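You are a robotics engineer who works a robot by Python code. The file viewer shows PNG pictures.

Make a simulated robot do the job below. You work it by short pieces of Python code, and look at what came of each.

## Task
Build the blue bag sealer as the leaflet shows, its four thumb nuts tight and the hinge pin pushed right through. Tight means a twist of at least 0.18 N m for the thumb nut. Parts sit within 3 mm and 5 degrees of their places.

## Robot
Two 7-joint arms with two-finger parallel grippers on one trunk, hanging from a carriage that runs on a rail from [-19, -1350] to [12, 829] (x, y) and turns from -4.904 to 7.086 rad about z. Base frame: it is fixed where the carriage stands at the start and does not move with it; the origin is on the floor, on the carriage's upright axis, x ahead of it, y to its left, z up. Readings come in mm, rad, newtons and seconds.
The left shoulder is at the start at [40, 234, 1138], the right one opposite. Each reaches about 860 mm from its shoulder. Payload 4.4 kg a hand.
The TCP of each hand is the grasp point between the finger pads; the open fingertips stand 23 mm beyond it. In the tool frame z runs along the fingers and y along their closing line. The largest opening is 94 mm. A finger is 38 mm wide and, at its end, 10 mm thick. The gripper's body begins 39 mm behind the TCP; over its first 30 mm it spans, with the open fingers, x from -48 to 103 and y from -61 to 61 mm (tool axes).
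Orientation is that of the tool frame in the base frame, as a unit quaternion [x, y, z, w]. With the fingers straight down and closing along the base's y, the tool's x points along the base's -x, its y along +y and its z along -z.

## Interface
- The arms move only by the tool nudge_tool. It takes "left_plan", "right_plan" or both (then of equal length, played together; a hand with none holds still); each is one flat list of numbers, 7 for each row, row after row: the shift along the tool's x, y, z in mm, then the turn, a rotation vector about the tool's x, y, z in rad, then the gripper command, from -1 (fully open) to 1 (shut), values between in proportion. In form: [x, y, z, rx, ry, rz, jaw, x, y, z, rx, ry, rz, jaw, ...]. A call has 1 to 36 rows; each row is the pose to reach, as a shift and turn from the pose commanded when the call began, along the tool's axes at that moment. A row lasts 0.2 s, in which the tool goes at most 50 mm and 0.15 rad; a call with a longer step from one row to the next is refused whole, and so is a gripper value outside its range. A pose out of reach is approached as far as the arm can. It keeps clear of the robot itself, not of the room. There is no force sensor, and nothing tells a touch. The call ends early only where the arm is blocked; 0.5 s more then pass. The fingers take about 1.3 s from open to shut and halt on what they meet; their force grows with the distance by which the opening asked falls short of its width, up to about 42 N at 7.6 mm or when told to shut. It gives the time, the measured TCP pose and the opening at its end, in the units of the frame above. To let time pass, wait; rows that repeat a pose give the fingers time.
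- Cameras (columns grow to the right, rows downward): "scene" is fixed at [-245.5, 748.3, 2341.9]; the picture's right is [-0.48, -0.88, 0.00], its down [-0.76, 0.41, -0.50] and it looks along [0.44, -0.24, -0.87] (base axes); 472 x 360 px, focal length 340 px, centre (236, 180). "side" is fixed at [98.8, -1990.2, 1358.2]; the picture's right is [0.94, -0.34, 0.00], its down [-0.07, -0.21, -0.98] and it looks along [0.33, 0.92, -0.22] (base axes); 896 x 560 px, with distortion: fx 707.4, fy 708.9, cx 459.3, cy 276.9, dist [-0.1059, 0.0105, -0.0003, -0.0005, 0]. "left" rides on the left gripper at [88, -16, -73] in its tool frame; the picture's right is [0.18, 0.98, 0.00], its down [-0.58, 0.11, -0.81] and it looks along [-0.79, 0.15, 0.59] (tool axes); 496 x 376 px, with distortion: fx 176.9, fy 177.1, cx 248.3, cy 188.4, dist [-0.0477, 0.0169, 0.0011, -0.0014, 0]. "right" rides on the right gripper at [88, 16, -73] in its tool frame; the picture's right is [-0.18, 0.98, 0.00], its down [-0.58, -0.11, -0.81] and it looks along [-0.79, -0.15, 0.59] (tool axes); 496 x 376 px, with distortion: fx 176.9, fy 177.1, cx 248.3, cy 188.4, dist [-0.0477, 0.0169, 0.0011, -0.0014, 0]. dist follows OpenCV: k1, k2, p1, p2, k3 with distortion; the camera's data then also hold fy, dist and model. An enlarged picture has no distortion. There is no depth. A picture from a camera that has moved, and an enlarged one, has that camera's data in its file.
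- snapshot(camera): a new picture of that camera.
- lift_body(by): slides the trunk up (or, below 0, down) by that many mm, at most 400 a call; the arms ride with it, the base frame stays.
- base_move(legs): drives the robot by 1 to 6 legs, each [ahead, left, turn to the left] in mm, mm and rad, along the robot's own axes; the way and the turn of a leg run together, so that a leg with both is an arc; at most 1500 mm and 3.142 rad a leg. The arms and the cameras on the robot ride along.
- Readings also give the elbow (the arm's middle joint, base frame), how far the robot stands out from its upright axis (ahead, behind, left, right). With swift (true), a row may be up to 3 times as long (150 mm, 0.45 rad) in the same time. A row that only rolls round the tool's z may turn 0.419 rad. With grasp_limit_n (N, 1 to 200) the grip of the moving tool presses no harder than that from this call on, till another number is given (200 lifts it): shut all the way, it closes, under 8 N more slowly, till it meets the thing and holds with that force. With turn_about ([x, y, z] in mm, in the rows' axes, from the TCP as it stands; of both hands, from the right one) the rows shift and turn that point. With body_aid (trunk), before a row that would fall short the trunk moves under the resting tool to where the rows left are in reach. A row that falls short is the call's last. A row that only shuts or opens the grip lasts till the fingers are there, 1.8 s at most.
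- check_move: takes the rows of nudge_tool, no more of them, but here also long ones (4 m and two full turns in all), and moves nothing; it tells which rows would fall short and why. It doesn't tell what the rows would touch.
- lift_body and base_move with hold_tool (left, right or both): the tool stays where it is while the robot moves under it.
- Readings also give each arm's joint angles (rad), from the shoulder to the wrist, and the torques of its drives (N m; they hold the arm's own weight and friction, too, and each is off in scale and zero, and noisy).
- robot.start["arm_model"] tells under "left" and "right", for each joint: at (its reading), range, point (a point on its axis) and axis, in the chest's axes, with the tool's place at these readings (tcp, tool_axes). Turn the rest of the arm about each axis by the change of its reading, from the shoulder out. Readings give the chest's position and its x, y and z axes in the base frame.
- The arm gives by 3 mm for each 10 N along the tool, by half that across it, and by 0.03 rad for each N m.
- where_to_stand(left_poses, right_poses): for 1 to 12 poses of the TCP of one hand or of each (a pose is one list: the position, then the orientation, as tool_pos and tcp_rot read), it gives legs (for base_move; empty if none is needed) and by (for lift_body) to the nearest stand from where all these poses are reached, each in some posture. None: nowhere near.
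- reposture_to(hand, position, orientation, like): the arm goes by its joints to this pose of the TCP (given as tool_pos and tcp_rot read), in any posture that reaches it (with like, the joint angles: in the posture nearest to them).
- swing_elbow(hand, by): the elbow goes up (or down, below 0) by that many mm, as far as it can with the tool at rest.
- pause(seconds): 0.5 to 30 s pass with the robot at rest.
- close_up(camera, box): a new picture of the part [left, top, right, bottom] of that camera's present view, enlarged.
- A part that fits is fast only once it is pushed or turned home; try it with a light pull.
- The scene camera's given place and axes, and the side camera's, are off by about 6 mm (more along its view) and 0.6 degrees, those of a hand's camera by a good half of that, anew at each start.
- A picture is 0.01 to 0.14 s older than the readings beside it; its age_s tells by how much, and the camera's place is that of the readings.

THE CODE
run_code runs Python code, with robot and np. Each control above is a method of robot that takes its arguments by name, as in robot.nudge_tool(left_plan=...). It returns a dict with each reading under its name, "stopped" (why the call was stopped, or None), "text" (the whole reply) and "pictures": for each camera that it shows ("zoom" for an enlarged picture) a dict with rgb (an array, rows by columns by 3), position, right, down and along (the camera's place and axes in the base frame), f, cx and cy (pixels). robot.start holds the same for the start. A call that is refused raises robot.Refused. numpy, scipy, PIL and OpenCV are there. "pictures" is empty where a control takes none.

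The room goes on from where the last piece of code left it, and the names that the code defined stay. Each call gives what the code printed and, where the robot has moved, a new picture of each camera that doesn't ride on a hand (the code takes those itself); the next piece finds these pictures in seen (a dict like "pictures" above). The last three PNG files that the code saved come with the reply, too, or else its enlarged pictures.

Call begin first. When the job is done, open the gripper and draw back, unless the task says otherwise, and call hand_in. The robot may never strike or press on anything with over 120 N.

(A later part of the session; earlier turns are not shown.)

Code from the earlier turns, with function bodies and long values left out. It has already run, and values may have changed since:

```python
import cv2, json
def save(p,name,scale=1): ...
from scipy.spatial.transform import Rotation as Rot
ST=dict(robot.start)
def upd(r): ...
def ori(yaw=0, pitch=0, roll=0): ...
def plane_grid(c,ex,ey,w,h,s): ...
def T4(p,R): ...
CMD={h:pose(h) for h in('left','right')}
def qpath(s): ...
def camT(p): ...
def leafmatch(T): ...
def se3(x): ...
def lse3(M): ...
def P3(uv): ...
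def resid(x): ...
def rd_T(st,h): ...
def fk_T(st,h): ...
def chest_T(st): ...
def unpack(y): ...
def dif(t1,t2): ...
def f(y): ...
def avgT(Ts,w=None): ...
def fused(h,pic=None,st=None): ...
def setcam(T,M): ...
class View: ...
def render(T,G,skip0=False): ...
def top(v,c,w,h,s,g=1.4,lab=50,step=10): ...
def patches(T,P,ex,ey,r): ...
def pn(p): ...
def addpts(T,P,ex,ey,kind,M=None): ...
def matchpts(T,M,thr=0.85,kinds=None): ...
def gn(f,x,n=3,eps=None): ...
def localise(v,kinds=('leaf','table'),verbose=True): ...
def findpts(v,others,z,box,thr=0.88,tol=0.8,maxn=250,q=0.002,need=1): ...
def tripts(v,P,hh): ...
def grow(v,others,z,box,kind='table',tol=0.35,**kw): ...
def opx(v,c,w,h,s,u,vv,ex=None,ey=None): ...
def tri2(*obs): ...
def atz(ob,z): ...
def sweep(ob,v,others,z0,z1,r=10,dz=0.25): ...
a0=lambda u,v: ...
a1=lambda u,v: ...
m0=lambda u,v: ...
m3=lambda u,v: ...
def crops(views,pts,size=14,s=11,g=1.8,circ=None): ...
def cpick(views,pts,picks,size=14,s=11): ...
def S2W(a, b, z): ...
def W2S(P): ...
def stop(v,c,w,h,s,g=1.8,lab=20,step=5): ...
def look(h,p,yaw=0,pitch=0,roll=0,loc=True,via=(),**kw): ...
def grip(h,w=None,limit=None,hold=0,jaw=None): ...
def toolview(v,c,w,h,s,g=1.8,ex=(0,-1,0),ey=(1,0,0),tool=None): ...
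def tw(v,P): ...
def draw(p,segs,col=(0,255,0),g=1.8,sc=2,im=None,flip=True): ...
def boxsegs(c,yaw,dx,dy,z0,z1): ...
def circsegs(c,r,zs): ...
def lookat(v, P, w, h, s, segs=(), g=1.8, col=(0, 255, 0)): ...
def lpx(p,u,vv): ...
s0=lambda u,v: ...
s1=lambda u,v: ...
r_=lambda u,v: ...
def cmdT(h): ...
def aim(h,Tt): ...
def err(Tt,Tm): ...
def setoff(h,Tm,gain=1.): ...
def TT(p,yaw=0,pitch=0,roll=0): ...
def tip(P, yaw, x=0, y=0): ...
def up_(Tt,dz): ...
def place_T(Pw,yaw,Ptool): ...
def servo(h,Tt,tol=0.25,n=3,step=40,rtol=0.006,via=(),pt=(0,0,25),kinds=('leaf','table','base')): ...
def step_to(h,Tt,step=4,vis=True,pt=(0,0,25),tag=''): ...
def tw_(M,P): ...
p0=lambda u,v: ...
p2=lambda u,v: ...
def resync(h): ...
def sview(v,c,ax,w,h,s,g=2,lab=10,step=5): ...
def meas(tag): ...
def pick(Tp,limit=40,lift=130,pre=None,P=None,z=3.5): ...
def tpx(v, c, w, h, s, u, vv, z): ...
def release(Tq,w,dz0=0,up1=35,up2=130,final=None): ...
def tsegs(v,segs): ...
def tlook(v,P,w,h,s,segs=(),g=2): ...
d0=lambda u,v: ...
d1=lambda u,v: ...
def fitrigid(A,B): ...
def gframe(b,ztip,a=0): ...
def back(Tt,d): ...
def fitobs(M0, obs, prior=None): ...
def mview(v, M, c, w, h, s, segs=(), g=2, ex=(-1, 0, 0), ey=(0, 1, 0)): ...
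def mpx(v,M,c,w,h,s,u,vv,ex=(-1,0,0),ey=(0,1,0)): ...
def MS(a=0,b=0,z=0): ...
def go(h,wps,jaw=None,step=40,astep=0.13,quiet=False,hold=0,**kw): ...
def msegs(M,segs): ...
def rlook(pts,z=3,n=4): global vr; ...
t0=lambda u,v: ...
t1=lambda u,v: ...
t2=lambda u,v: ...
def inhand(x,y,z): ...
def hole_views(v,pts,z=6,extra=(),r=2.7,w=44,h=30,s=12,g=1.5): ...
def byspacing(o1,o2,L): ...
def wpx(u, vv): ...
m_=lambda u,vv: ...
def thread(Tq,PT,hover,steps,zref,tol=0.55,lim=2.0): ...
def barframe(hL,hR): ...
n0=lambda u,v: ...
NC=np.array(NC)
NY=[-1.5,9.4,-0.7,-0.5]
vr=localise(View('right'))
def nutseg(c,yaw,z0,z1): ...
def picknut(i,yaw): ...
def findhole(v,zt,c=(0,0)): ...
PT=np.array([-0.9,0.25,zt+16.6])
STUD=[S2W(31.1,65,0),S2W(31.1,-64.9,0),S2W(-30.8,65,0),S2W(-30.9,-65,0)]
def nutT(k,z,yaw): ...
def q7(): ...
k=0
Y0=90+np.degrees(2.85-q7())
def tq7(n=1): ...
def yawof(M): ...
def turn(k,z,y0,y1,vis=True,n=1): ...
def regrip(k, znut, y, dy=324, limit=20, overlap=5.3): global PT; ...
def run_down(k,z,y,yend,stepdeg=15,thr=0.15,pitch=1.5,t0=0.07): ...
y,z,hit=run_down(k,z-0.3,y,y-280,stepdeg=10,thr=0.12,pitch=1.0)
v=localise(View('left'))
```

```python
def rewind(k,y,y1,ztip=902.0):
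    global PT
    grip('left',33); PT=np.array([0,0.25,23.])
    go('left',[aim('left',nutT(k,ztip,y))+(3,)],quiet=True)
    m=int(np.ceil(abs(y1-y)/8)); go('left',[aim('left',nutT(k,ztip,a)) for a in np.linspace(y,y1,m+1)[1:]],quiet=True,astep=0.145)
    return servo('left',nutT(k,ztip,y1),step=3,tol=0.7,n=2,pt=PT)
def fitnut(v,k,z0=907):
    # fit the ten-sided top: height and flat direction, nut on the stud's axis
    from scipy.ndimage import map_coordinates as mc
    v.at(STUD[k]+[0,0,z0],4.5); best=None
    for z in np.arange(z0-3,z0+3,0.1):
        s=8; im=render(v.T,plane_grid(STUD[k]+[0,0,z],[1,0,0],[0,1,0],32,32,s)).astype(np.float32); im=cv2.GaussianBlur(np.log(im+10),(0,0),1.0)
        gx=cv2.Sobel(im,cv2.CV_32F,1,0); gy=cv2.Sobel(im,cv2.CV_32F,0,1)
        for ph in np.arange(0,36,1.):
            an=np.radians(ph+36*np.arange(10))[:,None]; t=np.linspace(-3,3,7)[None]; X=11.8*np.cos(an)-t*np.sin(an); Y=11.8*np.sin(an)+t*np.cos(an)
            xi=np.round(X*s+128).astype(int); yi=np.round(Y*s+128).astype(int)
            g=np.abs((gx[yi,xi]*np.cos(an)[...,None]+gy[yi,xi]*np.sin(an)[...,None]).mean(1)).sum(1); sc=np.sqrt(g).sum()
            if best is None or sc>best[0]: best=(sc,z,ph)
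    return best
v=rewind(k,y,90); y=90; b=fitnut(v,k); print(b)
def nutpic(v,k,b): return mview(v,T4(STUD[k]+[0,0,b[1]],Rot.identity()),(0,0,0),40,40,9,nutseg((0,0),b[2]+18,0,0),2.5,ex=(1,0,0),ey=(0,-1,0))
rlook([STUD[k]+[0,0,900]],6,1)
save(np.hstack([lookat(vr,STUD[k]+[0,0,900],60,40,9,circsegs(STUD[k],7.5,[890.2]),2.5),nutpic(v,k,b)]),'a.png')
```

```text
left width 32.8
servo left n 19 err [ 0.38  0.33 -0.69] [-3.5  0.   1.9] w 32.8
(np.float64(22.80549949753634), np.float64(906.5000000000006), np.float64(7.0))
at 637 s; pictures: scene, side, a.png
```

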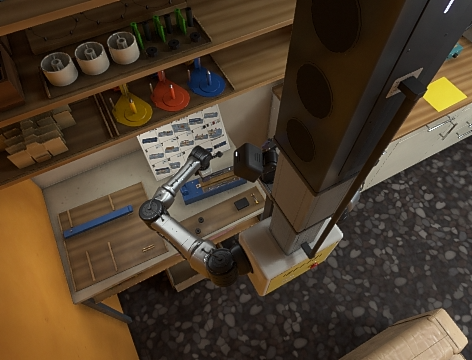

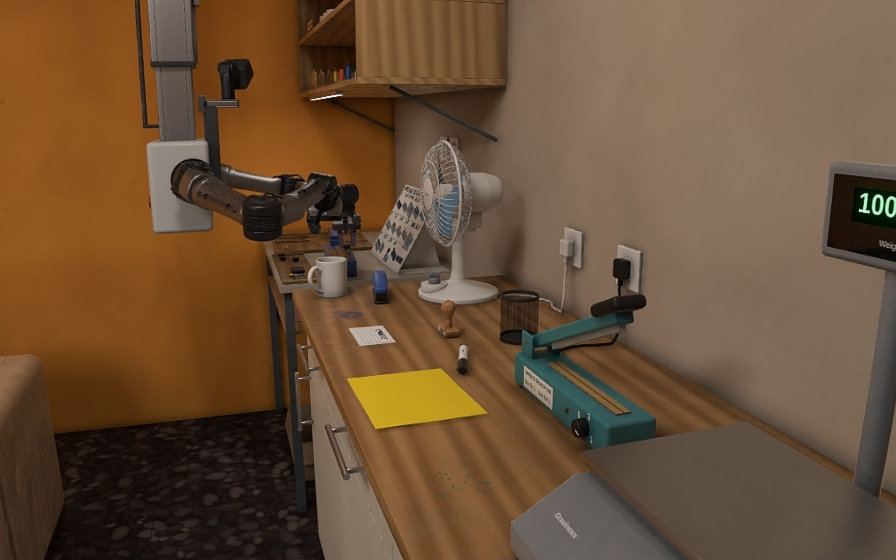

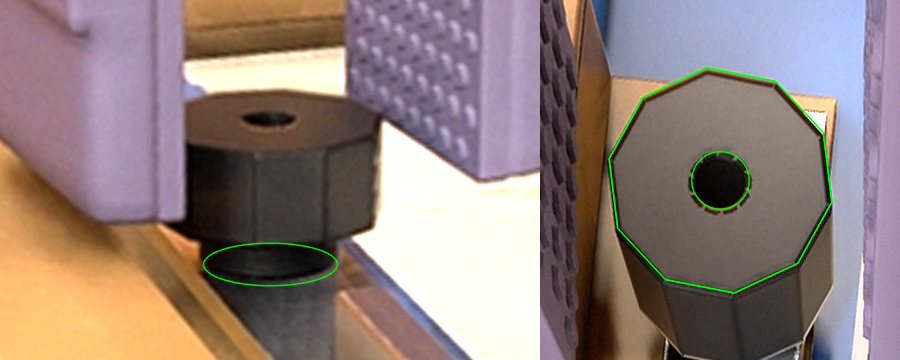

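```python
def take(k,y,b,ymax,ztip=901.0,limit=20):
    y1=b[2]-90+36*np.floor((ymax-(b[2]-90))/36)
    m=max(1,int(np.ceil(abs(y1-y)/8))); go('left',[aim('left',nutT(k,902,a)) for a in np.linspace(y,y1,m+1)[1:]],quiet=True,astep=0.145)
    servo('left',nutT(k,ztip,y1),step=3,tol=0.7,n=2,pt=PT); grip('left',None,limit=limit,hold=1); return y1
y=take(k,y,b,100)
y,z,hit=run_down(k,901.0,y,y-310,stepdeg=10,thr=0.12,pitch=0.4)
print(hit,tq7(4))
rlook([STUD[k]+[0,0,900]],6,1); v=localise(View('left')); v.at(tw(v,(0,0,17)),5)
save(np.hstack([lookat(vr,STUD[k]+[0,0,900],60,40,9,circsegs(STUD[k],7.5,[890.2]),2.5),mview(v,v.tool@inhand(0,0.25,17.7),(0,0,0),40,40,9,nutseg((0,0),90,0,0),3)]),'a.png')
```

```text
servo left n 20 err [ 0.2   0.35 -1.02] [-3.3 -1.1  3.3] w 32.8
servo left n 20 err [0.3  0.32 0.09] [-3.  -0.8  4. ] w 32.8
left width 23.6
87:0.06/0.1/22.9 77:0.07/0.1/23.0 67:0.06/-0.1/22.9 57:0.05/-0.0/22.9 47:0.09/-0.1/22.9 37:0.04/0.1/22.9 27:0.03/0.0/22.9 17:0.03/0.1/22.9 7:0.05/0.3/22.9 -3:0.08/0.2/22.9 -13:0.00/0.1/22.9 -23:0.01/0.2/22.9 -33:0.00/-0.1/22.9 -43:-0.03/0.3/22.9 -53:-0.03/0.1/22.9 -63:-0.03/0.1/22.9 -73:-0.04/0.5/22.9 -83:-0.05/0.2/22.9
True -0.0075000000000000015
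loc left n 17 / 17 leaf 9 corr [-0.8  0.6 -0.5 -0.4 -1.9 -0.4] sd [0.1  0.08 0.14] med 0.03
at 655 s; pictures: scene, side, a.png
```

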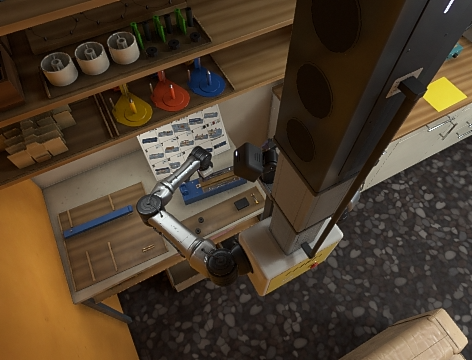

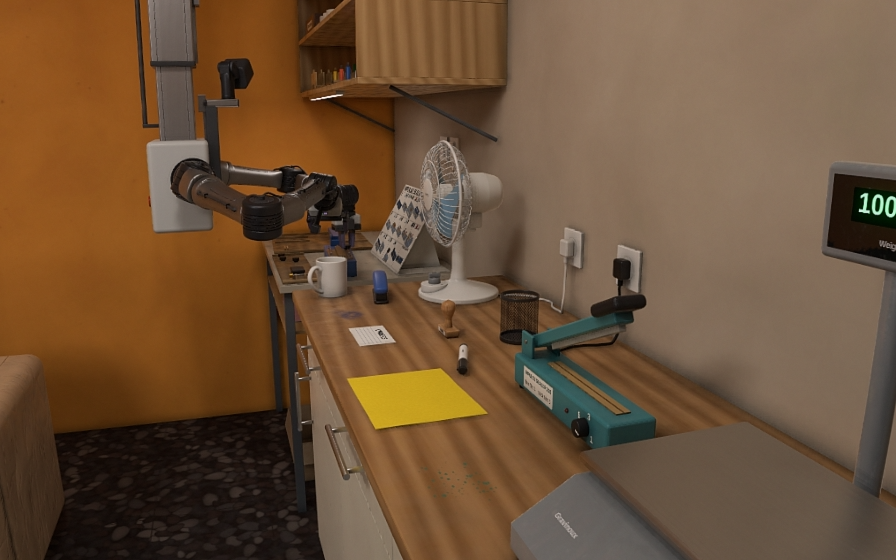

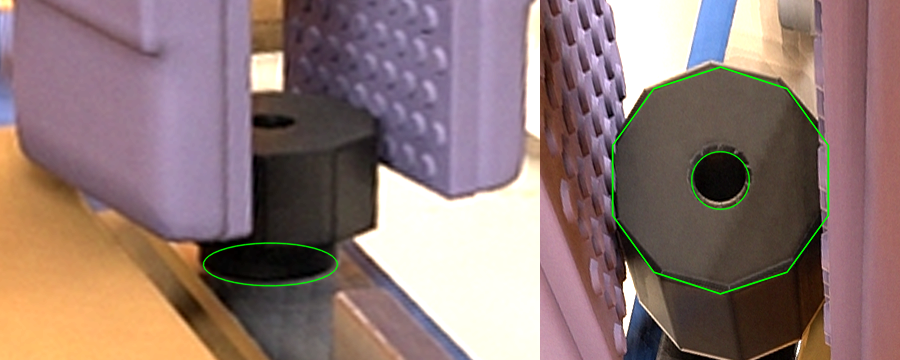

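```python
grip('left',None,limit=32)
y,z,hit=run_down(k,z,y,-226,stepdeg=10,thr=0.28,pitch=0.3)
print(hit,tq7(4))
rlook([STUD[k]+[0,0,900]],6,1); v=localise(View('left')); v.at(tw(v,(0,0,17)),5)
save(np.hstack([lookat(vr,STUD[k]+[0,0,900],60,40,9,circsegs(STUD[k],7.5,[890.2]),2.5),mview(v,v.tool@inhand(0,0.25,17.7),(0,0,0),40,40,9,nutseg((0,0),90,0,0),3)]),'a.png')
```

```text
left width 22.7
-93:-0.11/0.4/22.7 -103:-0.08/0.4/22.7 -113:-0.11/0.3/22.7 -123:-0.09/0.6/22.7 -133:-0.09/0.4/22.7 -143:-0.09/0.5/22.7 -153:-0.14/0.3/22.7 -163:-0.13/0.5/22.7 -173:-0.15/0.6/22.7 -183:-0.15/0.5/22.7 -193:-0.23/0.8/22.7
True -0.09
loc left n 2 / 2 leaf 0 corr [-0.6  0.3 -0.6 -0.5 -0.1  0.9] sd [0.11 0.13 0.15] med 0.04
at 665 s; pictures: scene, side, a.png
```

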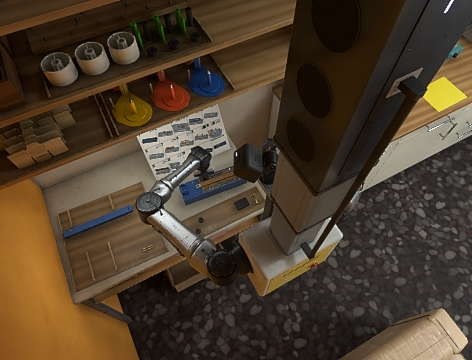

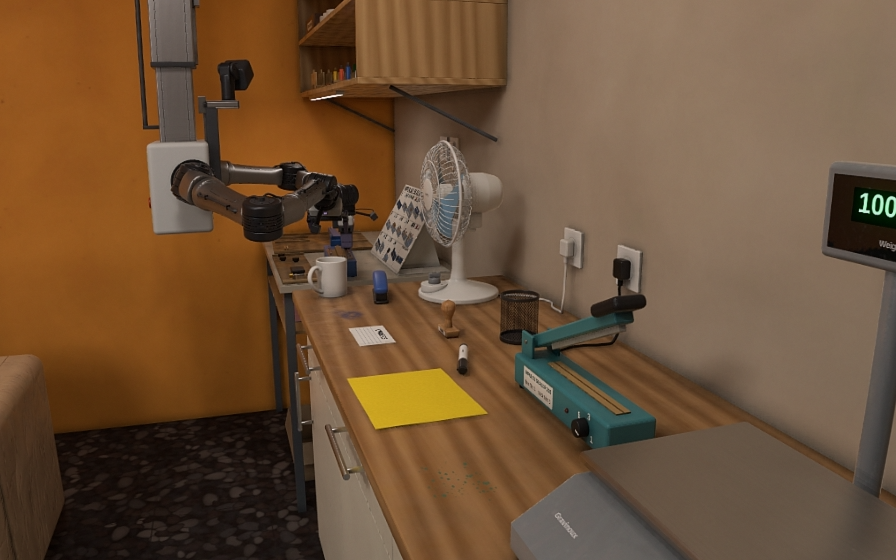

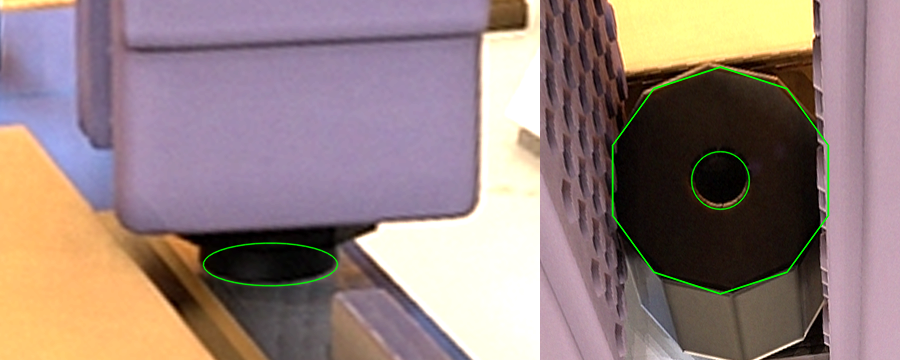

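```python
y,z,hit=run_down(k,z,y,-224,stepdeg=10,thr=0.36,pitch=0.3)
def leave(k,y,yto=0,w=33):
    global PT
    grip('left',w); PT=np.array([0,0.25,23.])
    go('left',[aim('left',nutT(k,925,y))+(8,),aim('left',nutT(k,965,y))],quiet=True)
    m=int(np.ceil(abs(yto-y)/7.4)); go('left',[aim('left',nutT(k,965,a)) for a in np.linspace(y,yto,m+1)[1:]],quiet=True,astep=0.145)
go('left',[aim('left',nutT(k,z,y+0.5))],quiet=True)
leave(k,y,-6); grip('left',70)
v=look('left',S2W(-20,0,1010),-6,-10); KP=np.array([STUD[j]+[0,0,906 if j==0 else 901.2] for j in range(4)])
for p in KP: v.at(p,6)
save(crops([v],KP,circ=1.5,size=30,s=7),'a.png')
```

```text
-203:-0.26/0.7/22.8 -213:-0.20/0.6/22.8 -223:-0.21/0.6/22.8
left width 33.2
left width 69.9
left t=680 [ 488.1  435.4 1009.9] d [-2.58  1.77 -0.1 ] ypr [ -5.75 -10.     0.07] w 69.9 q [ 1.49  0.34 -1.45  1.68  1.67 -1.73  1.25] elb [ 409  740 1141] -302.0
loc left n 11 / 11 leaf 0 corr [-0.4  0.4 -0.3  0.4 -0.8  0.4] sd [0.16 0.12 0.12] med 0.07
at 680 s; pictures: scene, side, a.png
```

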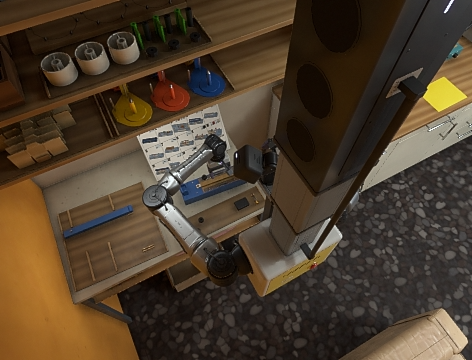

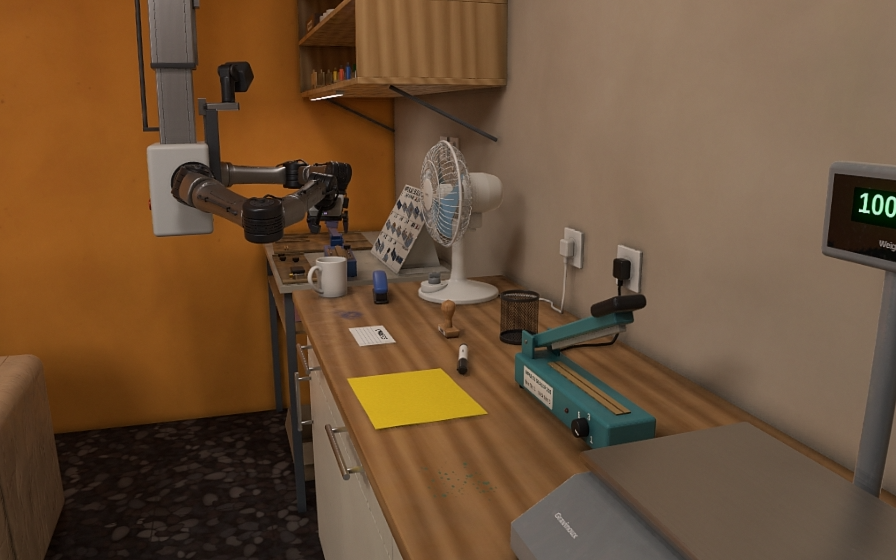

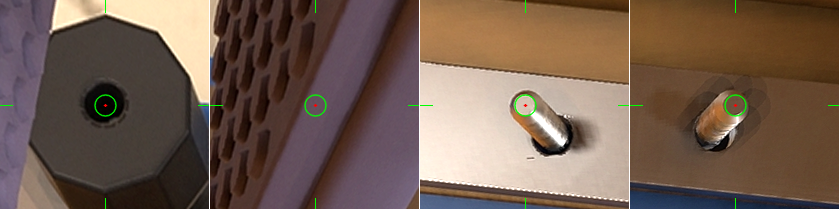

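```python
import inspect
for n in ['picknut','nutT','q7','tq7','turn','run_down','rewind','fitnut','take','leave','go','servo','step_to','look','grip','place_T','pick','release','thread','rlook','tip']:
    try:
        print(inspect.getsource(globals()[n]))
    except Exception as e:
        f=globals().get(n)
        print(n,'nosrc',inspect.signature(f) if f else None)
print(STUD,NC,NY,PT)
```

```text
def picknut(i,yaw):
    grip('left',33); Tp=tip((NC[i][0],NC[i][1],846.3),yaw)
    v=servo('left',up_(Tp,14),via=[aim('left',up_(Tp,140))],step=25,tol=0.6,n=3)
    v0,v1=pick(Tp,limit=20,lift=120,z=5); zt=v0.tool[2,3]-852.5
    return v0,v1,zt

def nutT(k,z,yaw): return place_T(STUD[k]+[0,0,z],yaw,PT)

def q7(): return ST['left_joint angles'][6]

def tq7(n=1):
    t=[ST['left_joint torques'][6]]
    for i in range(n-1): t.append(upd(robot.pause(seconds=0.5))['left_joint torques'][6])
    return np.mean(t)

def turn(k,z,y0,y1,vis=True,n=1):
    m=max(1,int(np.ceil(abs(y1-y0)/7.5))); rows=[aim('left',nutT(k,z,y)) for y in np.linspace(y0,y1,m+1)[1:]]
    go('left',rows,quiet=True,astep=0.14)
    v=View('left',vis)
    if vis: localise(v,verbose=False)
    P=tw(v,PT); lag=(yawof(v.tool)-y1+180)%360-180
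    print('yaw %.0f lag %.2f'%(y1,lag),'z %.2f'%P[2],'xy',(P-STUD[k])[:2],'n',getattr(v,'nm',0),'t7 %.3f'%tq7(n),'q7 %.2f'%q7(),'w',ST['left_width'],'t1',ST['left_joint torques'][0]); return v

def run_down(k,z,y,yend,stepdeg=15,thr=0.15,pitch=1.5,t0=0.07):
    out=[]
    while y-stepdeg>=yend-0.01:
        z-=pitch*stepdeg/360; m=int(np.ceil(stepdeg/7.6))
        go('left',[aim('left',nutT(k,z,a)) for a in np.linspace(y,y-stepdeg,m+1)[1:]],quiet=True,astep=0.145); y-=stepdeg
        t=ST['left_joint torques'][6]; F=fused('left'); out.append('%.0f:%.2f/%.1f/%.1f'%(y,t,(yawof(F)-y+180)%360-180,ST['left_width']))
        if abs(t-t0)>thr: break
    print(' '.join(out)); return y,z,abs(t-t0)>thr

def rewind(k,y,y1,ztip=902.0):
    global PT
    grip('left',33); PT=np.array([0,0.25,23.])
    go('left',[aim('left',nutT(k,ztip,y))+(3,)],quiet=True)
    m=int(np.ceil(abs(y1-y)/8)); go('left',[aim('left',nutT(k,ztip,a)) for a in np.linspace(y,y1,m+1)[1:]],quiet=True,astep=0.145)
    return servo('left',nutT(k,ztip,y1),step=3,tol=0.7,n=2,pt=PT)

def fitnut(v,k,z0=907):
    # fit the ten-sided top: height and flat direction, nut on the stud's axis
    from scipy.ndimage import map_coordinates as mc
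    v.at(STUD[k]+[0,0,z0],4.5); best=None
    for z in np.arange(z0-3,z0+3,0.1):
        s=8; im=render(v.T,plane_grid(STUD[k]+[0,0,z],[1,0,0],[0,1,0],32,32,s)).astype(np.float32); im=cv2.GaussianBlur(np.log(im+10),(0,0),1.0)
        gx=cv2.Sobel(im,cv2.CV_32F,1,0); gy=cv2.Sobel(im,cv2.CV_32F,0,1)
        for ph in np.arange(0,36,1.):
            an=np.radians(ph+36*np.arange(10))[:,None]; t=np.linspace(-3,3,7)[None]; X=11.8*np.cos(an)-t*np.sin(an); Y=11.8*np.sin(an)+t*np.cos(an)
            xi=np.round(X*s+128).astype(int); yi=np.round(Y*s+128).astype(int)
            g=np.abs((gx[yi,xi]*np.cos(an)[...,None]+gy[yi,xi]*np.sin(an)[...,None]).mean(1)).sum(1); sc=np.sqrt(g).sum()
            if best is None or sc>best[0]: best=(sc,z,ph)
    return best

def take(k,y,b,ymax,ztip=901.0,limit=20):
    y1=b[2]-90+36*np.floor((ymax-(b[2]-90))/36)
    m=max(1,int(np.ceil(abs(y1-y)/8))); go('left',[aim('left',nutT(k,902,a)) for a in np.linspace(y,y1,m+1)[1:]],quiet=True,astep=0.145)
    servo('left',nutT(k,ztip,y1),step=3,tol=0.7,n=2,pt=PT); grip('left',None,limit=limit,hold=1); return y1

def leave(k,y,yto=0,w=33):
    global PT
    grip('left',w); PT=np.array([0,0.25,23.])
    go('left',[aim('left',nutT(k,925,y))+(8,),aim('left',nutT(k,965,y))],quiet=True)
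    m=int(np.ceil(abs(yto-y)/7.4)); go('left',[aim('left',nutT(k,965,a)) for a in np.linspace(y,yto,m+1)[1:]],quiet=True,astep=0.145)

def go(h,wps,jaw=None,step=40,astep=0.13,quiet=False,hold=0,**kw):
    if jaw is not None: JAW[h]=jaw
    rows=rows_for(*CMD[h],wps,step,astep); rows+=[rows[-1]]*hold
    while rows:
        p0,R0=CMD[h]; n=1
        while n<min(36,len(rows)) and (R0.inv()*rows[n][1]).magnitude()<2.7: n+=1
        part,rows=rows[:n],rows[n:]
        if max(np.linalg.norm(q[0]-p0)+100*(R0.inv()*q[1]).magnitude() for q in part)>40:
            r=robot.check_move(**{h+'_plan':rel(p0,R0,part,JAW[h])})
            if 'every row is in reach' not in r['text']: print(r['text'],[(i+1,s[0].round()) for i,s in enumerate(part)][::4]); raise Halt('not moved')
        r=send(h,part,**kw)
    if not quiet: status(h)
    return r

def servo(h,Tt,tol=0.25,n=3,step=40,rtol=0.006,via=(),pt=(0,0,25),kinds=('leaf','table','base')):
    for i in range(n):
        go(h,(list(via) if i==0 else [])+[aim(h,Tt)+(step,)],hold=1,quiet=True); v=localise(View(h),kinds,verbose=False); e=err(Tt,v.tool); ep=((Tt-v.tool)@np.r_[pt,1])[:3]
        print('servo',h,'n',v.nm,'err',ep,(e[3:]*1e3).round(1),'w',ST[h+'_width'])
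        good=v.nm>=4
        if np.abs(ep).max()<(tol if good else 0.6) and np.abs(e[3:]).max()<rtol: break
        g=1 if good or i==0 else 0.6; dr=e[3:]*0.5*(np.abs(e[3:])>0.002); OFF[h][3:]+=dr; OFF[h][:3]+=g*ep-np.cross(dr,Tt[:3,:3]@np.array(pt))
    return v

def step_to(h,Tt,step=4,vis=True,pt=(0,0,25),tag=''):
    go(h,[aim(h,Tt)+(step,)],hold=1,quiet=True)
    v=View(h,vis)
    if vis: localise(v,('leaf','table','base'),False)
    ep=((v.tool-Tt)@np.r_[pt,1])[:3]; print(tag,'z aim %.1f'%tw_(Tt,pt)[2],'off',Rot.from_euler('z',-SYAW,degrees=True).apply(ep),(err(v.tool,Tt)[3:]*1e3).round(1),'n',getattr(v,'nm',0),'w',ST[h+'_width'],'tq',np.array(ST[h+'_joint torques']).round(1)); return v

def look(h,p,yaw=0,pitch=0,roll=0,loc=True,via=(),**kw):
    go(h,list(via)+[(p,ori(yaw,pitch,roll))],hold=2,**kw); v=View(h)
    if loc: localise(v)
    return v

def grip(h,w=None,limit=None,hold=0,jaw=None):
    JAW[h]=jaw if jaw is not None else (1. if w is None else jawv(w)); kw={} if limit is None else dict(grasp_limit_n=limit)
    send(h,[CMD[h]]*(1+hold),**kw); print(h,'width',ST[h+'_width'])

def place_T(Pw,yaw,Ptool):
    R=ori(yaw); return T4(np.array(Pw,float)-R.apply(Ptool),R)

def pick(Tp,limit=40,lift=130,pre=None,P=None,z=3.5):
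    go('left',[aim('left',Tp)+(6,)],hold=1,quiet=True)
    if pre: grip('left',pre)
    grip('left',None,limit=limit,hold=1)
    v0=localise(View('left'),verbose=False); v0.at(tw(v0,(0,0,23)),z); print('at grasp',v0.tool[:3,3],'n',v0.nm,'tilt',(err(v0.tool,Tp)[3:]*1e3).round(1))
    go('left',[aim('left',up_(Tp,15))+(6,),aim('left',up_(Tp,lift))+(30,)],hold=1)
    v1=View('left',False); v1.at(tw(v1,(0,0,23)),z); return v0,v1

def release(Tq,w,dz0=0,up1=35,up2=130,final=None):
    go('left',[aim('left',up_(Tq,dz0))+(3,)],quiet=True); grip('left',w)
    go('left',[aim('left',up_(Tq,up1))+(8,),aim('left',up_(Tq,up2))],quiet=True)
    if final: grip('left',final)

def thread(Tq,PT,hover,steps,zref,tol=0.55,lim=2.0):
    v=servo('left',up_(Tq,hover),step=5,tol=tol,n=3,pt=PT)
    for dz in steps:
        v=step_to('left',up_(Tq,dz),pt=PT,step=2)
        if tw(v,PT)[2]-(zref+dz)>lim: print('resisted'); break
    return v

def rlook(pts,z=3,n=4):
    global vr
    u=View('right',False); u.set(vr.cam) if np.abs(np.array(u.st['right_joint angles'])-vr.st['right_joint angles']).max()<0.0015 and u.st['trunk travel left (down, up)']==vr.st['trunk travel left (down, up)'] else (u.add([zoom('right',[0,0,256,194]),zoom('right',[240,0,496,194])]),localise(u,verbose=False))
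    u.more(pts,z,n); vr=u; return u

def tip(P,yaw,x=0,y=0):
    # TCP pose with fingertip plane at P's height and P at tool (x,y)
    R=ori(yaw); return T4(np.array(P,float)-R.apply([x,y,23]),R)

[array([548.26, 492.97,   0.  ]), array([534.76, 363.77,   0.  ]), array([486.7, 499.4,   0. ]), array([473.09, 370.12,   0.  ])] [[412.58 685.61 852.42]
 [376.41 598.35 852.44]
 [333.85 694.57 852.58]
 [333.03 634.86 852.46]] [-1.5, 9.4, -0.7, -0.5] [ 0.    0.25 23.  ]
at 680 s; pictures: none, as the robot has not moved
```

```python
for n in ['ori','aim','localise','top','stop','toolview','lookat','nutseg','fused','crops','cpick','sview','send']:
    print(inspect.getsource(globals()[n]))
print(CMD['right'][0],CMD['right'][1].as_matrix().round(2))
go('right',[((440,150,1030),ori(72,38))])
grip('left',33); Tp=tip((NC[1][0],NC[1][1],846.3),NY[1])
v=servo('left',up_(Tp,45),via=[aim('left',up_(Tp,140))],step=30,tol=1.0,n=1)
v.at(NC[1],4)
save(top(v,(NC[1][0],NC[1][1],852.5),60,60,12,5),'a')
```

```text
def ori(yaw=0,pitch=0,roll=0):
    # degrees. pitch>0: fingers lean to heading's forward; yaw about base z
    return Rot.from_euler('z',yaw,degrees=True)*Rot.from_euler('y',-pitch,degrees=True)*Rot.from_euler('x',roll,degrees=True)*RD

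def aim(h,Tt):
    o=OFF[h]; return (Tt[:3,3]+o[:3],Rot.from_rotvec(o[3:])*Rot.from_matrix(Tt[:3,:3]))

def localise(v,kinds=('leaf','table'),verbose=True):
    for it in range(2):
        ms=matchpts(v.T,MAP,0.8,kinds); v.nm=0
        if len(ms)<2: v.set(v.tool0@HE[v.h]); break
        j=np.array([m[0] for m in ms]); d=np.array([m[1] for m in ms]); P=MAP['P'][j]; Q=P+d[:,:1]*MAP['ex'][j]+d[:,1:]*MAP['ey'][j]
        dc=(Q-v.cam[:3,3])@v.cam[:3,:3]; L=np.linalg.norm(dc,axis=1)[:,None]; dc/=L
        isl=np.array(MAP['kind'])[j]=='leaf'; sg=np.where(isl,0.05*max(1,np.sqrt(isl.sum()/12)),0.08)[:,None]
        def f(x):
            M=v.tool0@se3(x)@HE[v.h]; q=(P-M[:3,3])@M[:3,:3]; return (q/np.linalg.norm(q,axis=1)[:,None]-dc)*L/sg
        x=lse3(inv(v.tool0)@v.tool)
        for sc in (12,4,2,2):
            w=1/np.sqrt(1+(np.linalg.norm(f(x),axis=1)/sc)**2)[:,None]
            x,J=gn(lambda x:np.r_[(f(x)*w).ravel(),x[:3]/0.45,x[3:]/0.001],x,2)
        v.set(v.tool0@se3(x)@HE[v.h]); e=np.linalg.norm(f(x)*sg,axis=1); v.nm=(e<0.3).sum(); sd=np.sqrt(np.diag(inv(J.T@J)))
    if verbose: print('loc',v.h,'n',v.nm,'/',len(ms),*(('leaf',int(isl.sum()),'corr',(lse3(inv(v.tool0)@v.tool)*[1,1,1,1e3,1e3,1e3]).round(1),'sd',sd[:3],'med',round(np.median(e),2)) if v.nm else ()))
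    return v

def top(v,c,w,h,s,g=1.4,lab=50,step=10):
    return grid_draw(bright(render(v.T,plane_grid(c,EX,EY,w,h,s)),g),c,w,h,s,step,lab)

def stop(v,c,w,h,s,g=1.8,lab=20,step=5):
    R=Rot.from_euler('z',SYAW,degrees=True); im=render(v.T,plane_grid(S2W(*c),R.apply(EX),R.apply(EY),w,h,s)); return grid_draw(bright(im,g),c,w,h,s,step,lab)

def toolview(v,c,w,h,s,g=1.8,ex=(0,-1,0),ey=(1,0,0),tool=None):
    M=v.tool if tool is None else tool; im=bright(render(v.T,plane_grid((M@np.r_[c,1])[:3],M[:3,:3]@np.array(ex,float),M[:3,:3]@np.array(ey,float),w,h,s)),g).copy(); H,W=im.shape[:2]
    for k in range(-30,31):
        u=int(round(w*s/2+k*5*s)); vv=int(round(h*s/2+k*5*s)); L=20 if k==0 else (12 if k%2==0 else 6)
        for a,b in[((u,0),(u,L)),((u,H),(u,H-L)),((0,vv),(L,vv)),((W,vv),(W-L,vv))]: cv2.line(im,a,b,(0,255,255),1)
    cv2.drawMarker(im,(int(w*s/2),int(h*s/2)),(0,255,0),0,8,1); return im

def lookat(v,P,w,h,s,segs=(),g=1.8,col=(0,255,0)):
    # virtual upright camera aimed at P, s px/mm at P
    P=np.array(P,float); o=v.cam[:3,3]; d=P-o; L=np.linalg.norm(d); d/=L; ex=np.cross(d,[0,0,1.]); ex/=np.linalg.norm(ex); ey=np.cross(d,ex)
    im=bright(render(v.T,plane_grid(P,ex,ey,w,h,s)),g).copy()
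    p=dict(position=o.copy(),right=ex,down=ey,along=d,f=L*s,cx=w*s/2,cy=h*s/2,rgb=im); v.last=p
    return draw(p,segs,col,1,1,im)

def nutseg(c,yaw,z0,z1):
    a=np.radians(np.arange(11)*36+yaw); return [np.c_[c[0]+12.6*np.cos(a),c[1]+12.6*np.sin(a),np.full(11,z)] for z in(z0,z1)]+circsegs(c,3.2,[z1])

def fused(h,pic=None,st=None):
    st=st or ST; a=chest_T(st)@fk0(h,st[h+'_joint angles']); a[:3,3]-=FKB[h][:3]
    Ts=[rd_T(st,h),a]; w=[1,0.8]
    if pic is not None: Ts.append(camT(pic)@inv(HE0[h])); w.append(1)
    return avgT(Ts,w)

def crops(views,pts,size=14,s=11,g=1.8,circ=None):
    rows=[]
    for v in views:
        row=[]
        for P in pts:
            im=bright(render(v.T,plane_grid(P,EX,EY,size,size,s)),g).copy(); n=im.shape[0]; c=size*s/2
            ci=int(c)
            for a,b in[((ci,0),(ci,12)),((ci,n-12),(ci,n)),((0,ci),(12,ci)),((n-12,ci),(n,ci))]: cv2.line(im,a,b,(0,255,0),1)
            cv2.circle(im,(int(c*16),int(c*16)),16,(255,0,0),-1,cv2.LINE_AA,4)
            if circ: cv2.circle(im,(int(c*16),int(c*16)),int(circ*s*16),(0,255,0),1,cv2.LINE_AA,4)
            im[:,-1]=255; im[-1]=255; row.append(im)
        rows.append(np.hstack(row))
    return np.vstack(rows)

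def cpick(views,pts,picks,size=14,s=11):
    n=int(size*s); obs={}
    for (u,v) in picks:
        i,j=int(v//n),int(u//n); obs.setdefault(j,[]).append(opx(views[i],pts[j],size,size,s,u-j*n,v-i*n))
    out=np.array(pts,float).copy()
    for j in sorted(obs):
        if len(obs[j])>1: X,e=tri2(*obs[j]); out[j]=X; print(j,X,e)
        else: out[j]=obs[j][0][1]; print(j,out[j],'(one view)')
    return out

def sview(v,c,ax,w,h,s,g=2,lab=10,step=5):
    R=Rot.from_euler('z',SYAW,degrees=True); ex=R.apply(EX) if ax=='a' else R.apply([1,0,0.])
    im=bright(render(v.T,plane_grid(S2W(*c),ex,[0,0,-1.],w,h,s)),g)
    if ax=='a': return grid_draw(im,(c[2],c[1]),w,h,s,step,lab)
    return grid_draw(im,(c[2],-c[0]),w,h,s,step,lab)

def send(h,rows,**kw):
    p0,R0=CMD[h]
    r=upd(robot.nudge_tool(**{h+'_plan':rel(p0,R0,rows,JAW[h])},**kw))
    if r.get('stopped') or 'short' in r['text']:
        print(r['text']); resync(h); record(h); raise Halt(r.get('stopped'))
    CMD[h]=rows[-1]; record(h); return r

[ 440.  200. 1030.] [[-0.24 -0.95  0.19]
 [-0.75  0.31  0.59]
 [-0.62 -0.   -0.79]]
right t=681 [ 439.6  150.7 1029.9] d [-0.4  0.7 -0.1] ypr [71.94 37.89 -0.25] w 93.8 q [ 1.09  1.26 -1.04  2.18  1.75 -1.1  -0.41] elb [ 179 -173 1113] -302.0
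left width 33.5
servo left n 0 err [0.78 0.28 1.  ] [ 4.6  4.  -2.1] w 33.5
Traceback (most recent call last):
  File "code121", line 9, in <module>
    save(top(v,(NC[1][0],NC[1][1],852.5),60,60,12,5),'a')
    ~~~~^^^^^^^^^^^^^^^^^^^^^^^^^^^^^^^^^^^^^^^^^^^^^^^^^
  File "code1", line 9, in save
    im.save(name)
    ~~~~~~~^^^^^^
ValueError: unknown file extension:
at 684 s; pictures: scene, side, 2015_zoom.png, 2016_zoom.png, 2017_zoom.png
```

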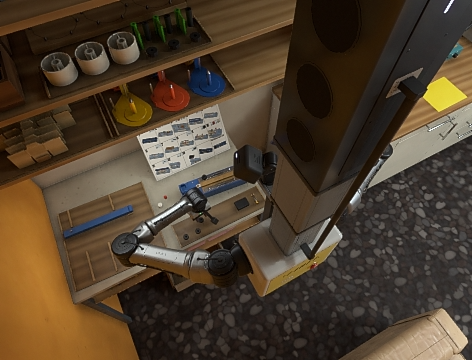

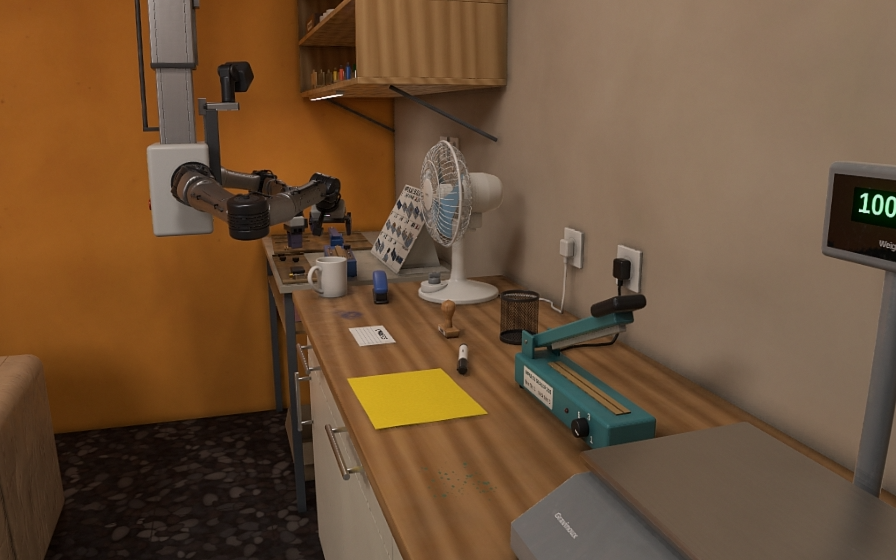

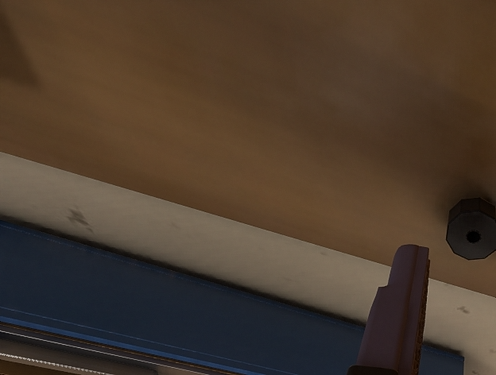

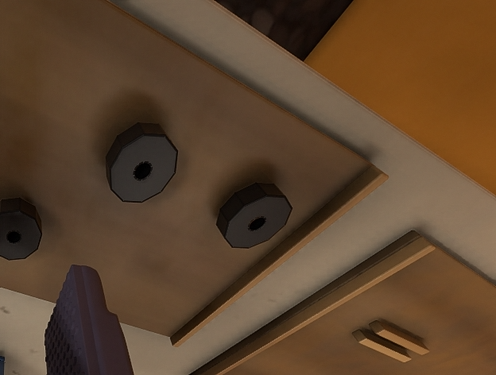

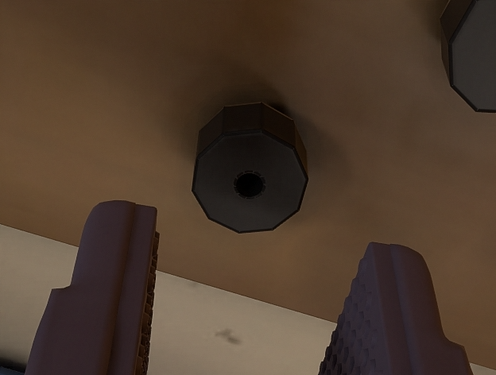

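```python
im=toolview(v,(0,0,v.tool[2,3]-852.5),60,60,12,g=3); save(im,'a.png'); print(v.tool[:3,3],yawof(v.tool))
```

```text
[375.53 598.19 913.3 ] 9.52246748377074
at 684 s; pictures: a.png
```

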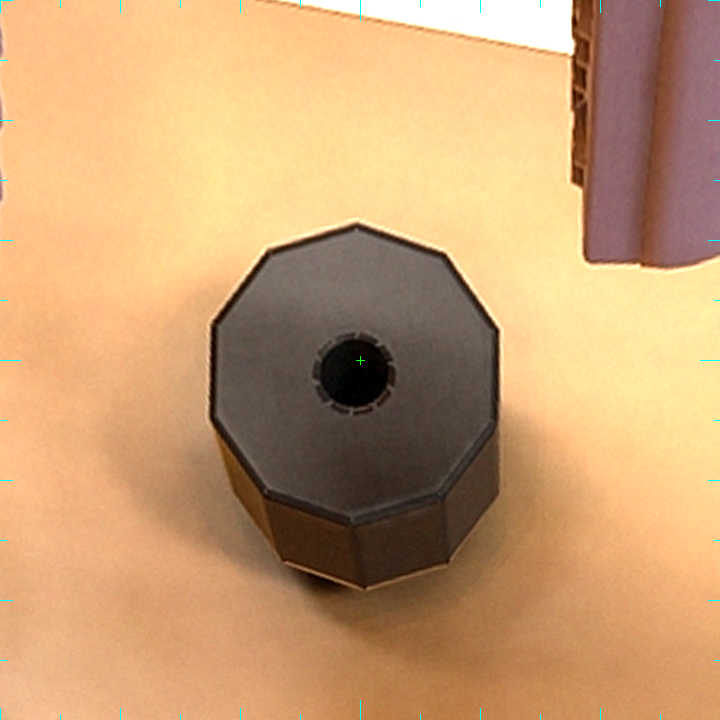

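```python
Tp=tip((NC[1][0]-0.8,NC[1][1],846.3),NY[1])
v=servo('left',up_(Tp,14),step=15,tol=0.6,n=2)
v0,v1=pick(Tp,limit=20,lift=120,z=5); zt=v0.tool[2,3]-852.5
print(zt)
save(np.hstack([toolview(v0,(0,0,zt),44,44,12,g=3),toolview(v1,(0,0,zt),44,44,12,g=3)]),'a.png')
```

```text
servo left n 0 err [-0.19  0.92 -0.73] [-1.2 -3.6 -0.9] w 33.5
servo left n 0 err [-0.95 -0.52 -0.37] [ 0.5 -2.1 -1.1] w 33.5
left width 22.7
at grasp [375.58 596.14 869.45] n 0 tilt [ 2.4 -5.   0.4]
left t=690 [375.2 598.3 989. ] d [-1.88 -0.75 -0.15] ypr [9.4  0.35 0.09] w 23.2 q [ 1.43  0.9  -1.46  2.34  1.5  -1.64  1.6 ] elb [ 300  918 1131] -302.0
16.949647292032637
at 691 s; pictures: scene, side, a.png
```

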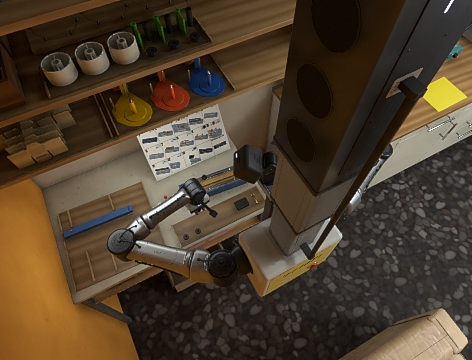

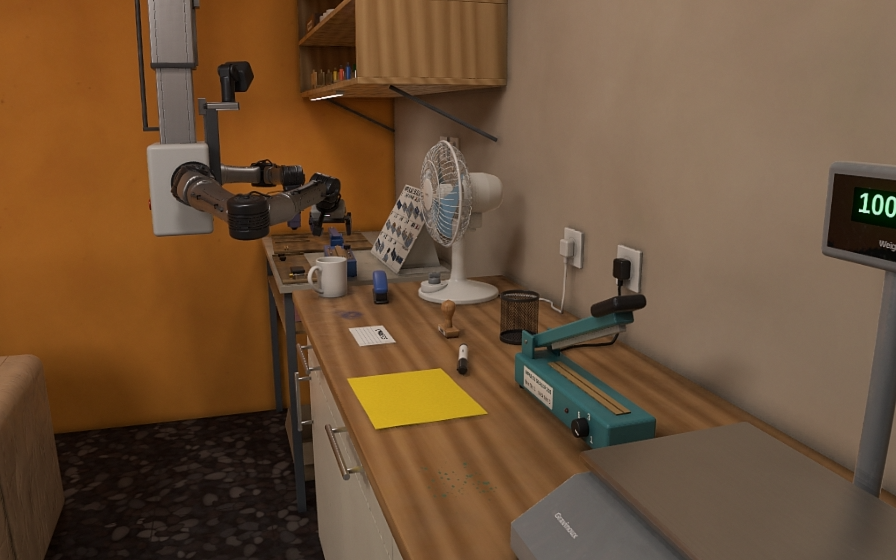

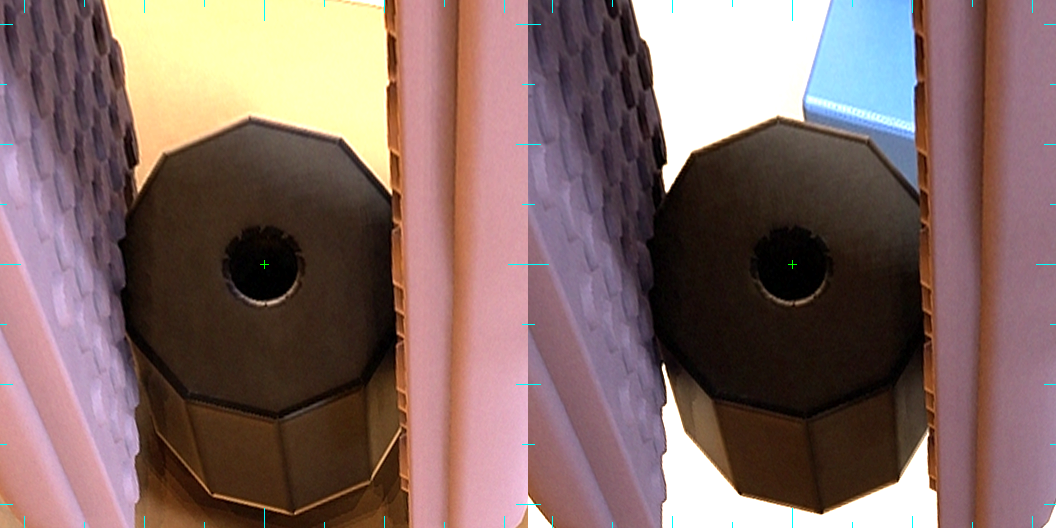

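```python
PT=np.array([0.15,0.1,zt+16.6]); k=1
go('left',[aim('left',nutT(k,960,9.4))],quiet=True)
print(q7())
y=9.4+np.degrees(2.85-q7()); print(y)
m=int(np.ceil(abs(y-9.4)/7.4)); go('left',[aim('left',nutT(k,960,a)) for a in np.linspace(9.4,y,m+1)[1:]],astep=0.145)
v=servo('left',nutT(k,915,y),step=15,tol=0.6,n=2,pt=PT)
print(q7())
v.at(tw(v,(0,0,25)),5)
save(np.hstack([toolview(v,(0,0,zt),44,44,12,g=3),toolview(v,(0,0,v.tool[2,3]-901.2),60,44,12,g=2.2)]),'a.png')
```

```text
1.471
88.41087994854053
left t=695 [535.3 363.9 993.2] d [-1.03 -0.72 -0.2 ] ypr [88.54 -0.08  0.08] w 23.2 q [ 1.45  0.15 -1.44  1.47  1.44 -1.67  2.85] elb [ 420  669 1126] -302.0
servo left n 28 err [-0.16 -0.83  0.06] [ 0.4  2.8 -0.9] w 23.2
servo left n 28 err [ 0.02 -0.98  0.15] [ 0.5  2.  -1.1] w 23.2
2.833
at 697 s; pictures: scene, side, a.png
```

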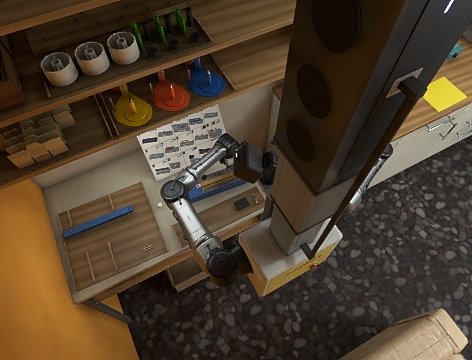

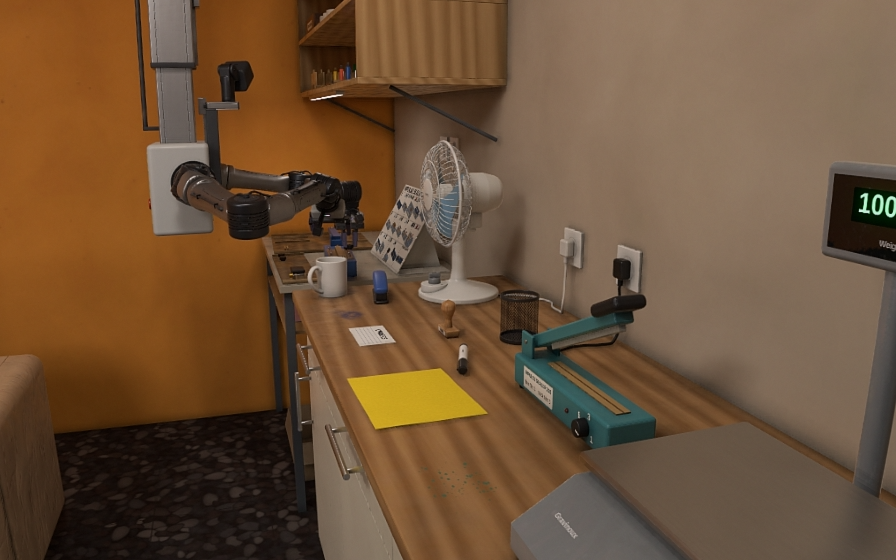

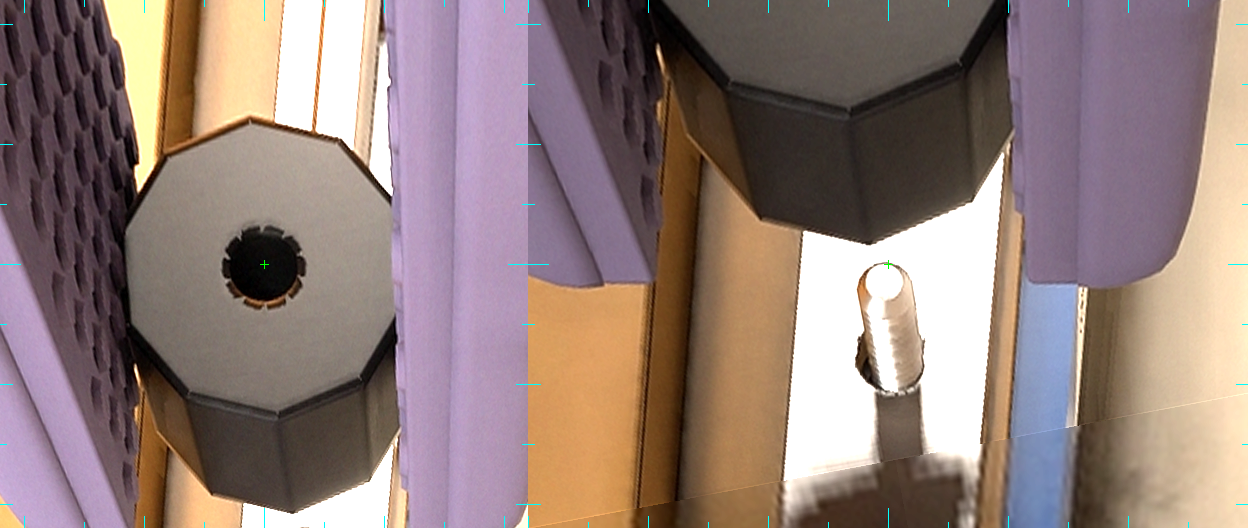

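```python
v=servo('left',nutT(k,904.5,y),step=5,tol=0.55,n=3,pt=PT)
for z in (901,898,895,893,891.5):
    v=step_to('left',nutT(k,z,y),step=2,pt=PT)
    if tw(v,PT)[2]-z>1.6: print('resisted'); break
print(tq7(2))
```

```text
servo left n 24 err [ 0.57  1.29 -0.18] [ 0.7  1.5 -0.9] w 23.2
servo left n 24 err [-0.46 -0.63 -0.18] [ 0.6  1.7 -1. ] w 23.2
servo left n 25 err [ 0.06  0.33 -0.18] [ 0.5  1.7 -1.2] w 23.2
 z aim 901.0 off [ 0.77 -0.97  0.22] [-0.3 -1.9  0.8] n 21 w 23.2 tq [21.8 -1.5  7.7  1.1 -0.   0.   0.1]
 z aim 898.0 off [ 0.6  -0.85 -0.33] [-0.5 -1.7  0.7] n 19 w 23.2 tq [21.8 -1.9  7.7  0.9 -0.   0.   0.1]
 z aim 895.0 off [ 0.17 -0.85  0.15] [-0.4 -1.6  1. ] n 18 w 23.2 tq [22.1 -2.   7.8  1.1  0.   0.   0.1]
 z aim 893.0 off [ 0.1  -0.85 -0.06] [-0.6 -1.8  0.8] n 18 w 23.2 tq [22.1 -1.9  8.1  0.7  0.2 -0.1  0.1]
 z aim 891.5 off [ 0.03 -0.87  1.45] [-0.7 -1.   0.5] n 18 w 23.2 tq [20.7 -1.6  7.2  0.9 -0.1  0.1  0.1]
0.10500000000000001
at 703 s; pictures: scene, side, 2080_zoom.png, 2083_zoom.png, 2084_zoom.png
```

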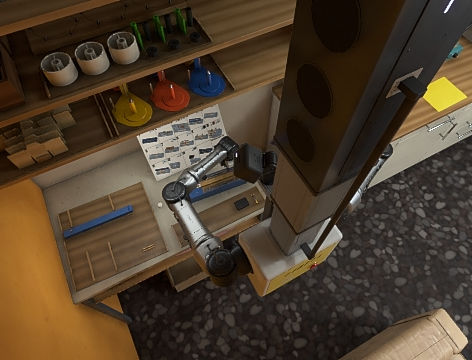

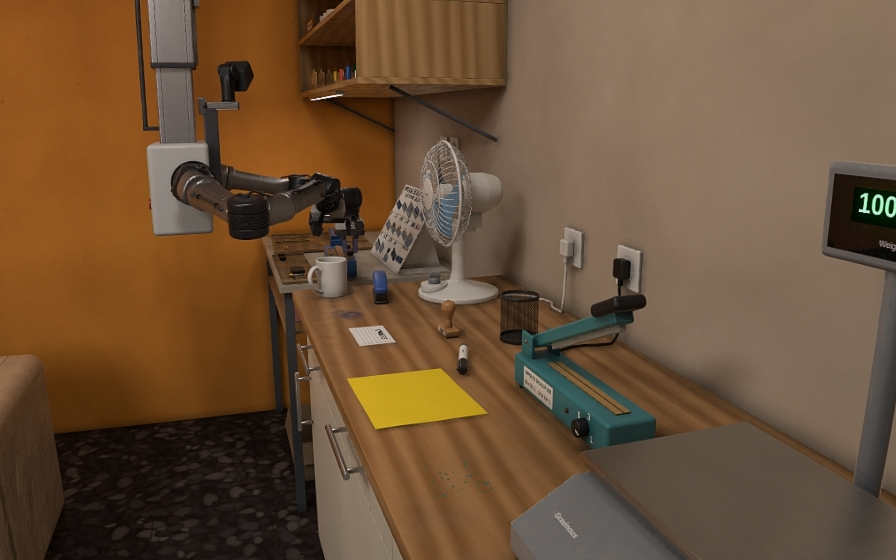

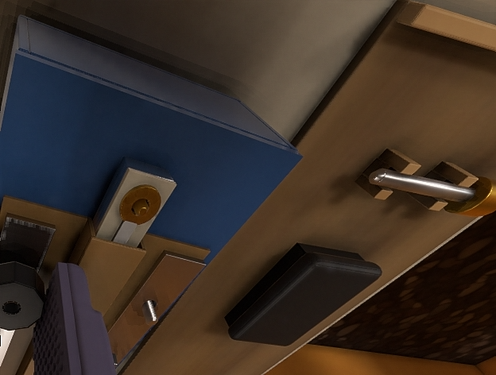

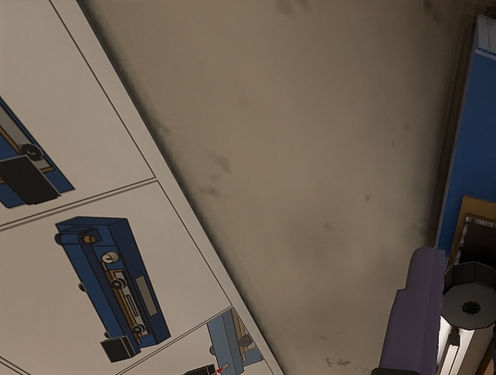

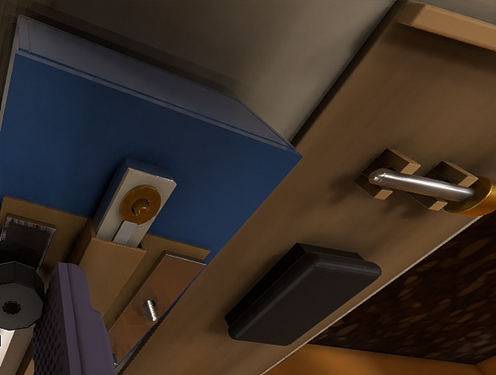

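```python
y0=y; z=891.7; TOT=0
y,z,hit=run_down(k,z,y,y0-320,stepdeg=40,thr=0.15,pitch=0.8,t0=0.07); TOT+=y0-y
v=turn(k,z,y,y); print(TOT,hit)
v.at(tw(v,(0,0,25)),5)
save(toolview(v,(0,0,zt),44,44,12,g=3),'a.png')
```

```text
48:0.06/-0.1/23.2 8:0.07/0.3/23.2 -32:0.06/0.1/23.2 -72:0.05/0.2/23.2 -112:0.07/0.3/23.2 -152:0.06/-0.2/23.2 -192:0.07/-0.1/23.2 -232:0.08/-0.1/23.2
yaw -232 lag -0.07 z 891.69 xy [ 0.29 -0.49] n 10 t7 0.150 q7 -2.74 w 23.2 t1 20.34
320.0 False
at 715 s; pictures: scene, side, a.png
```

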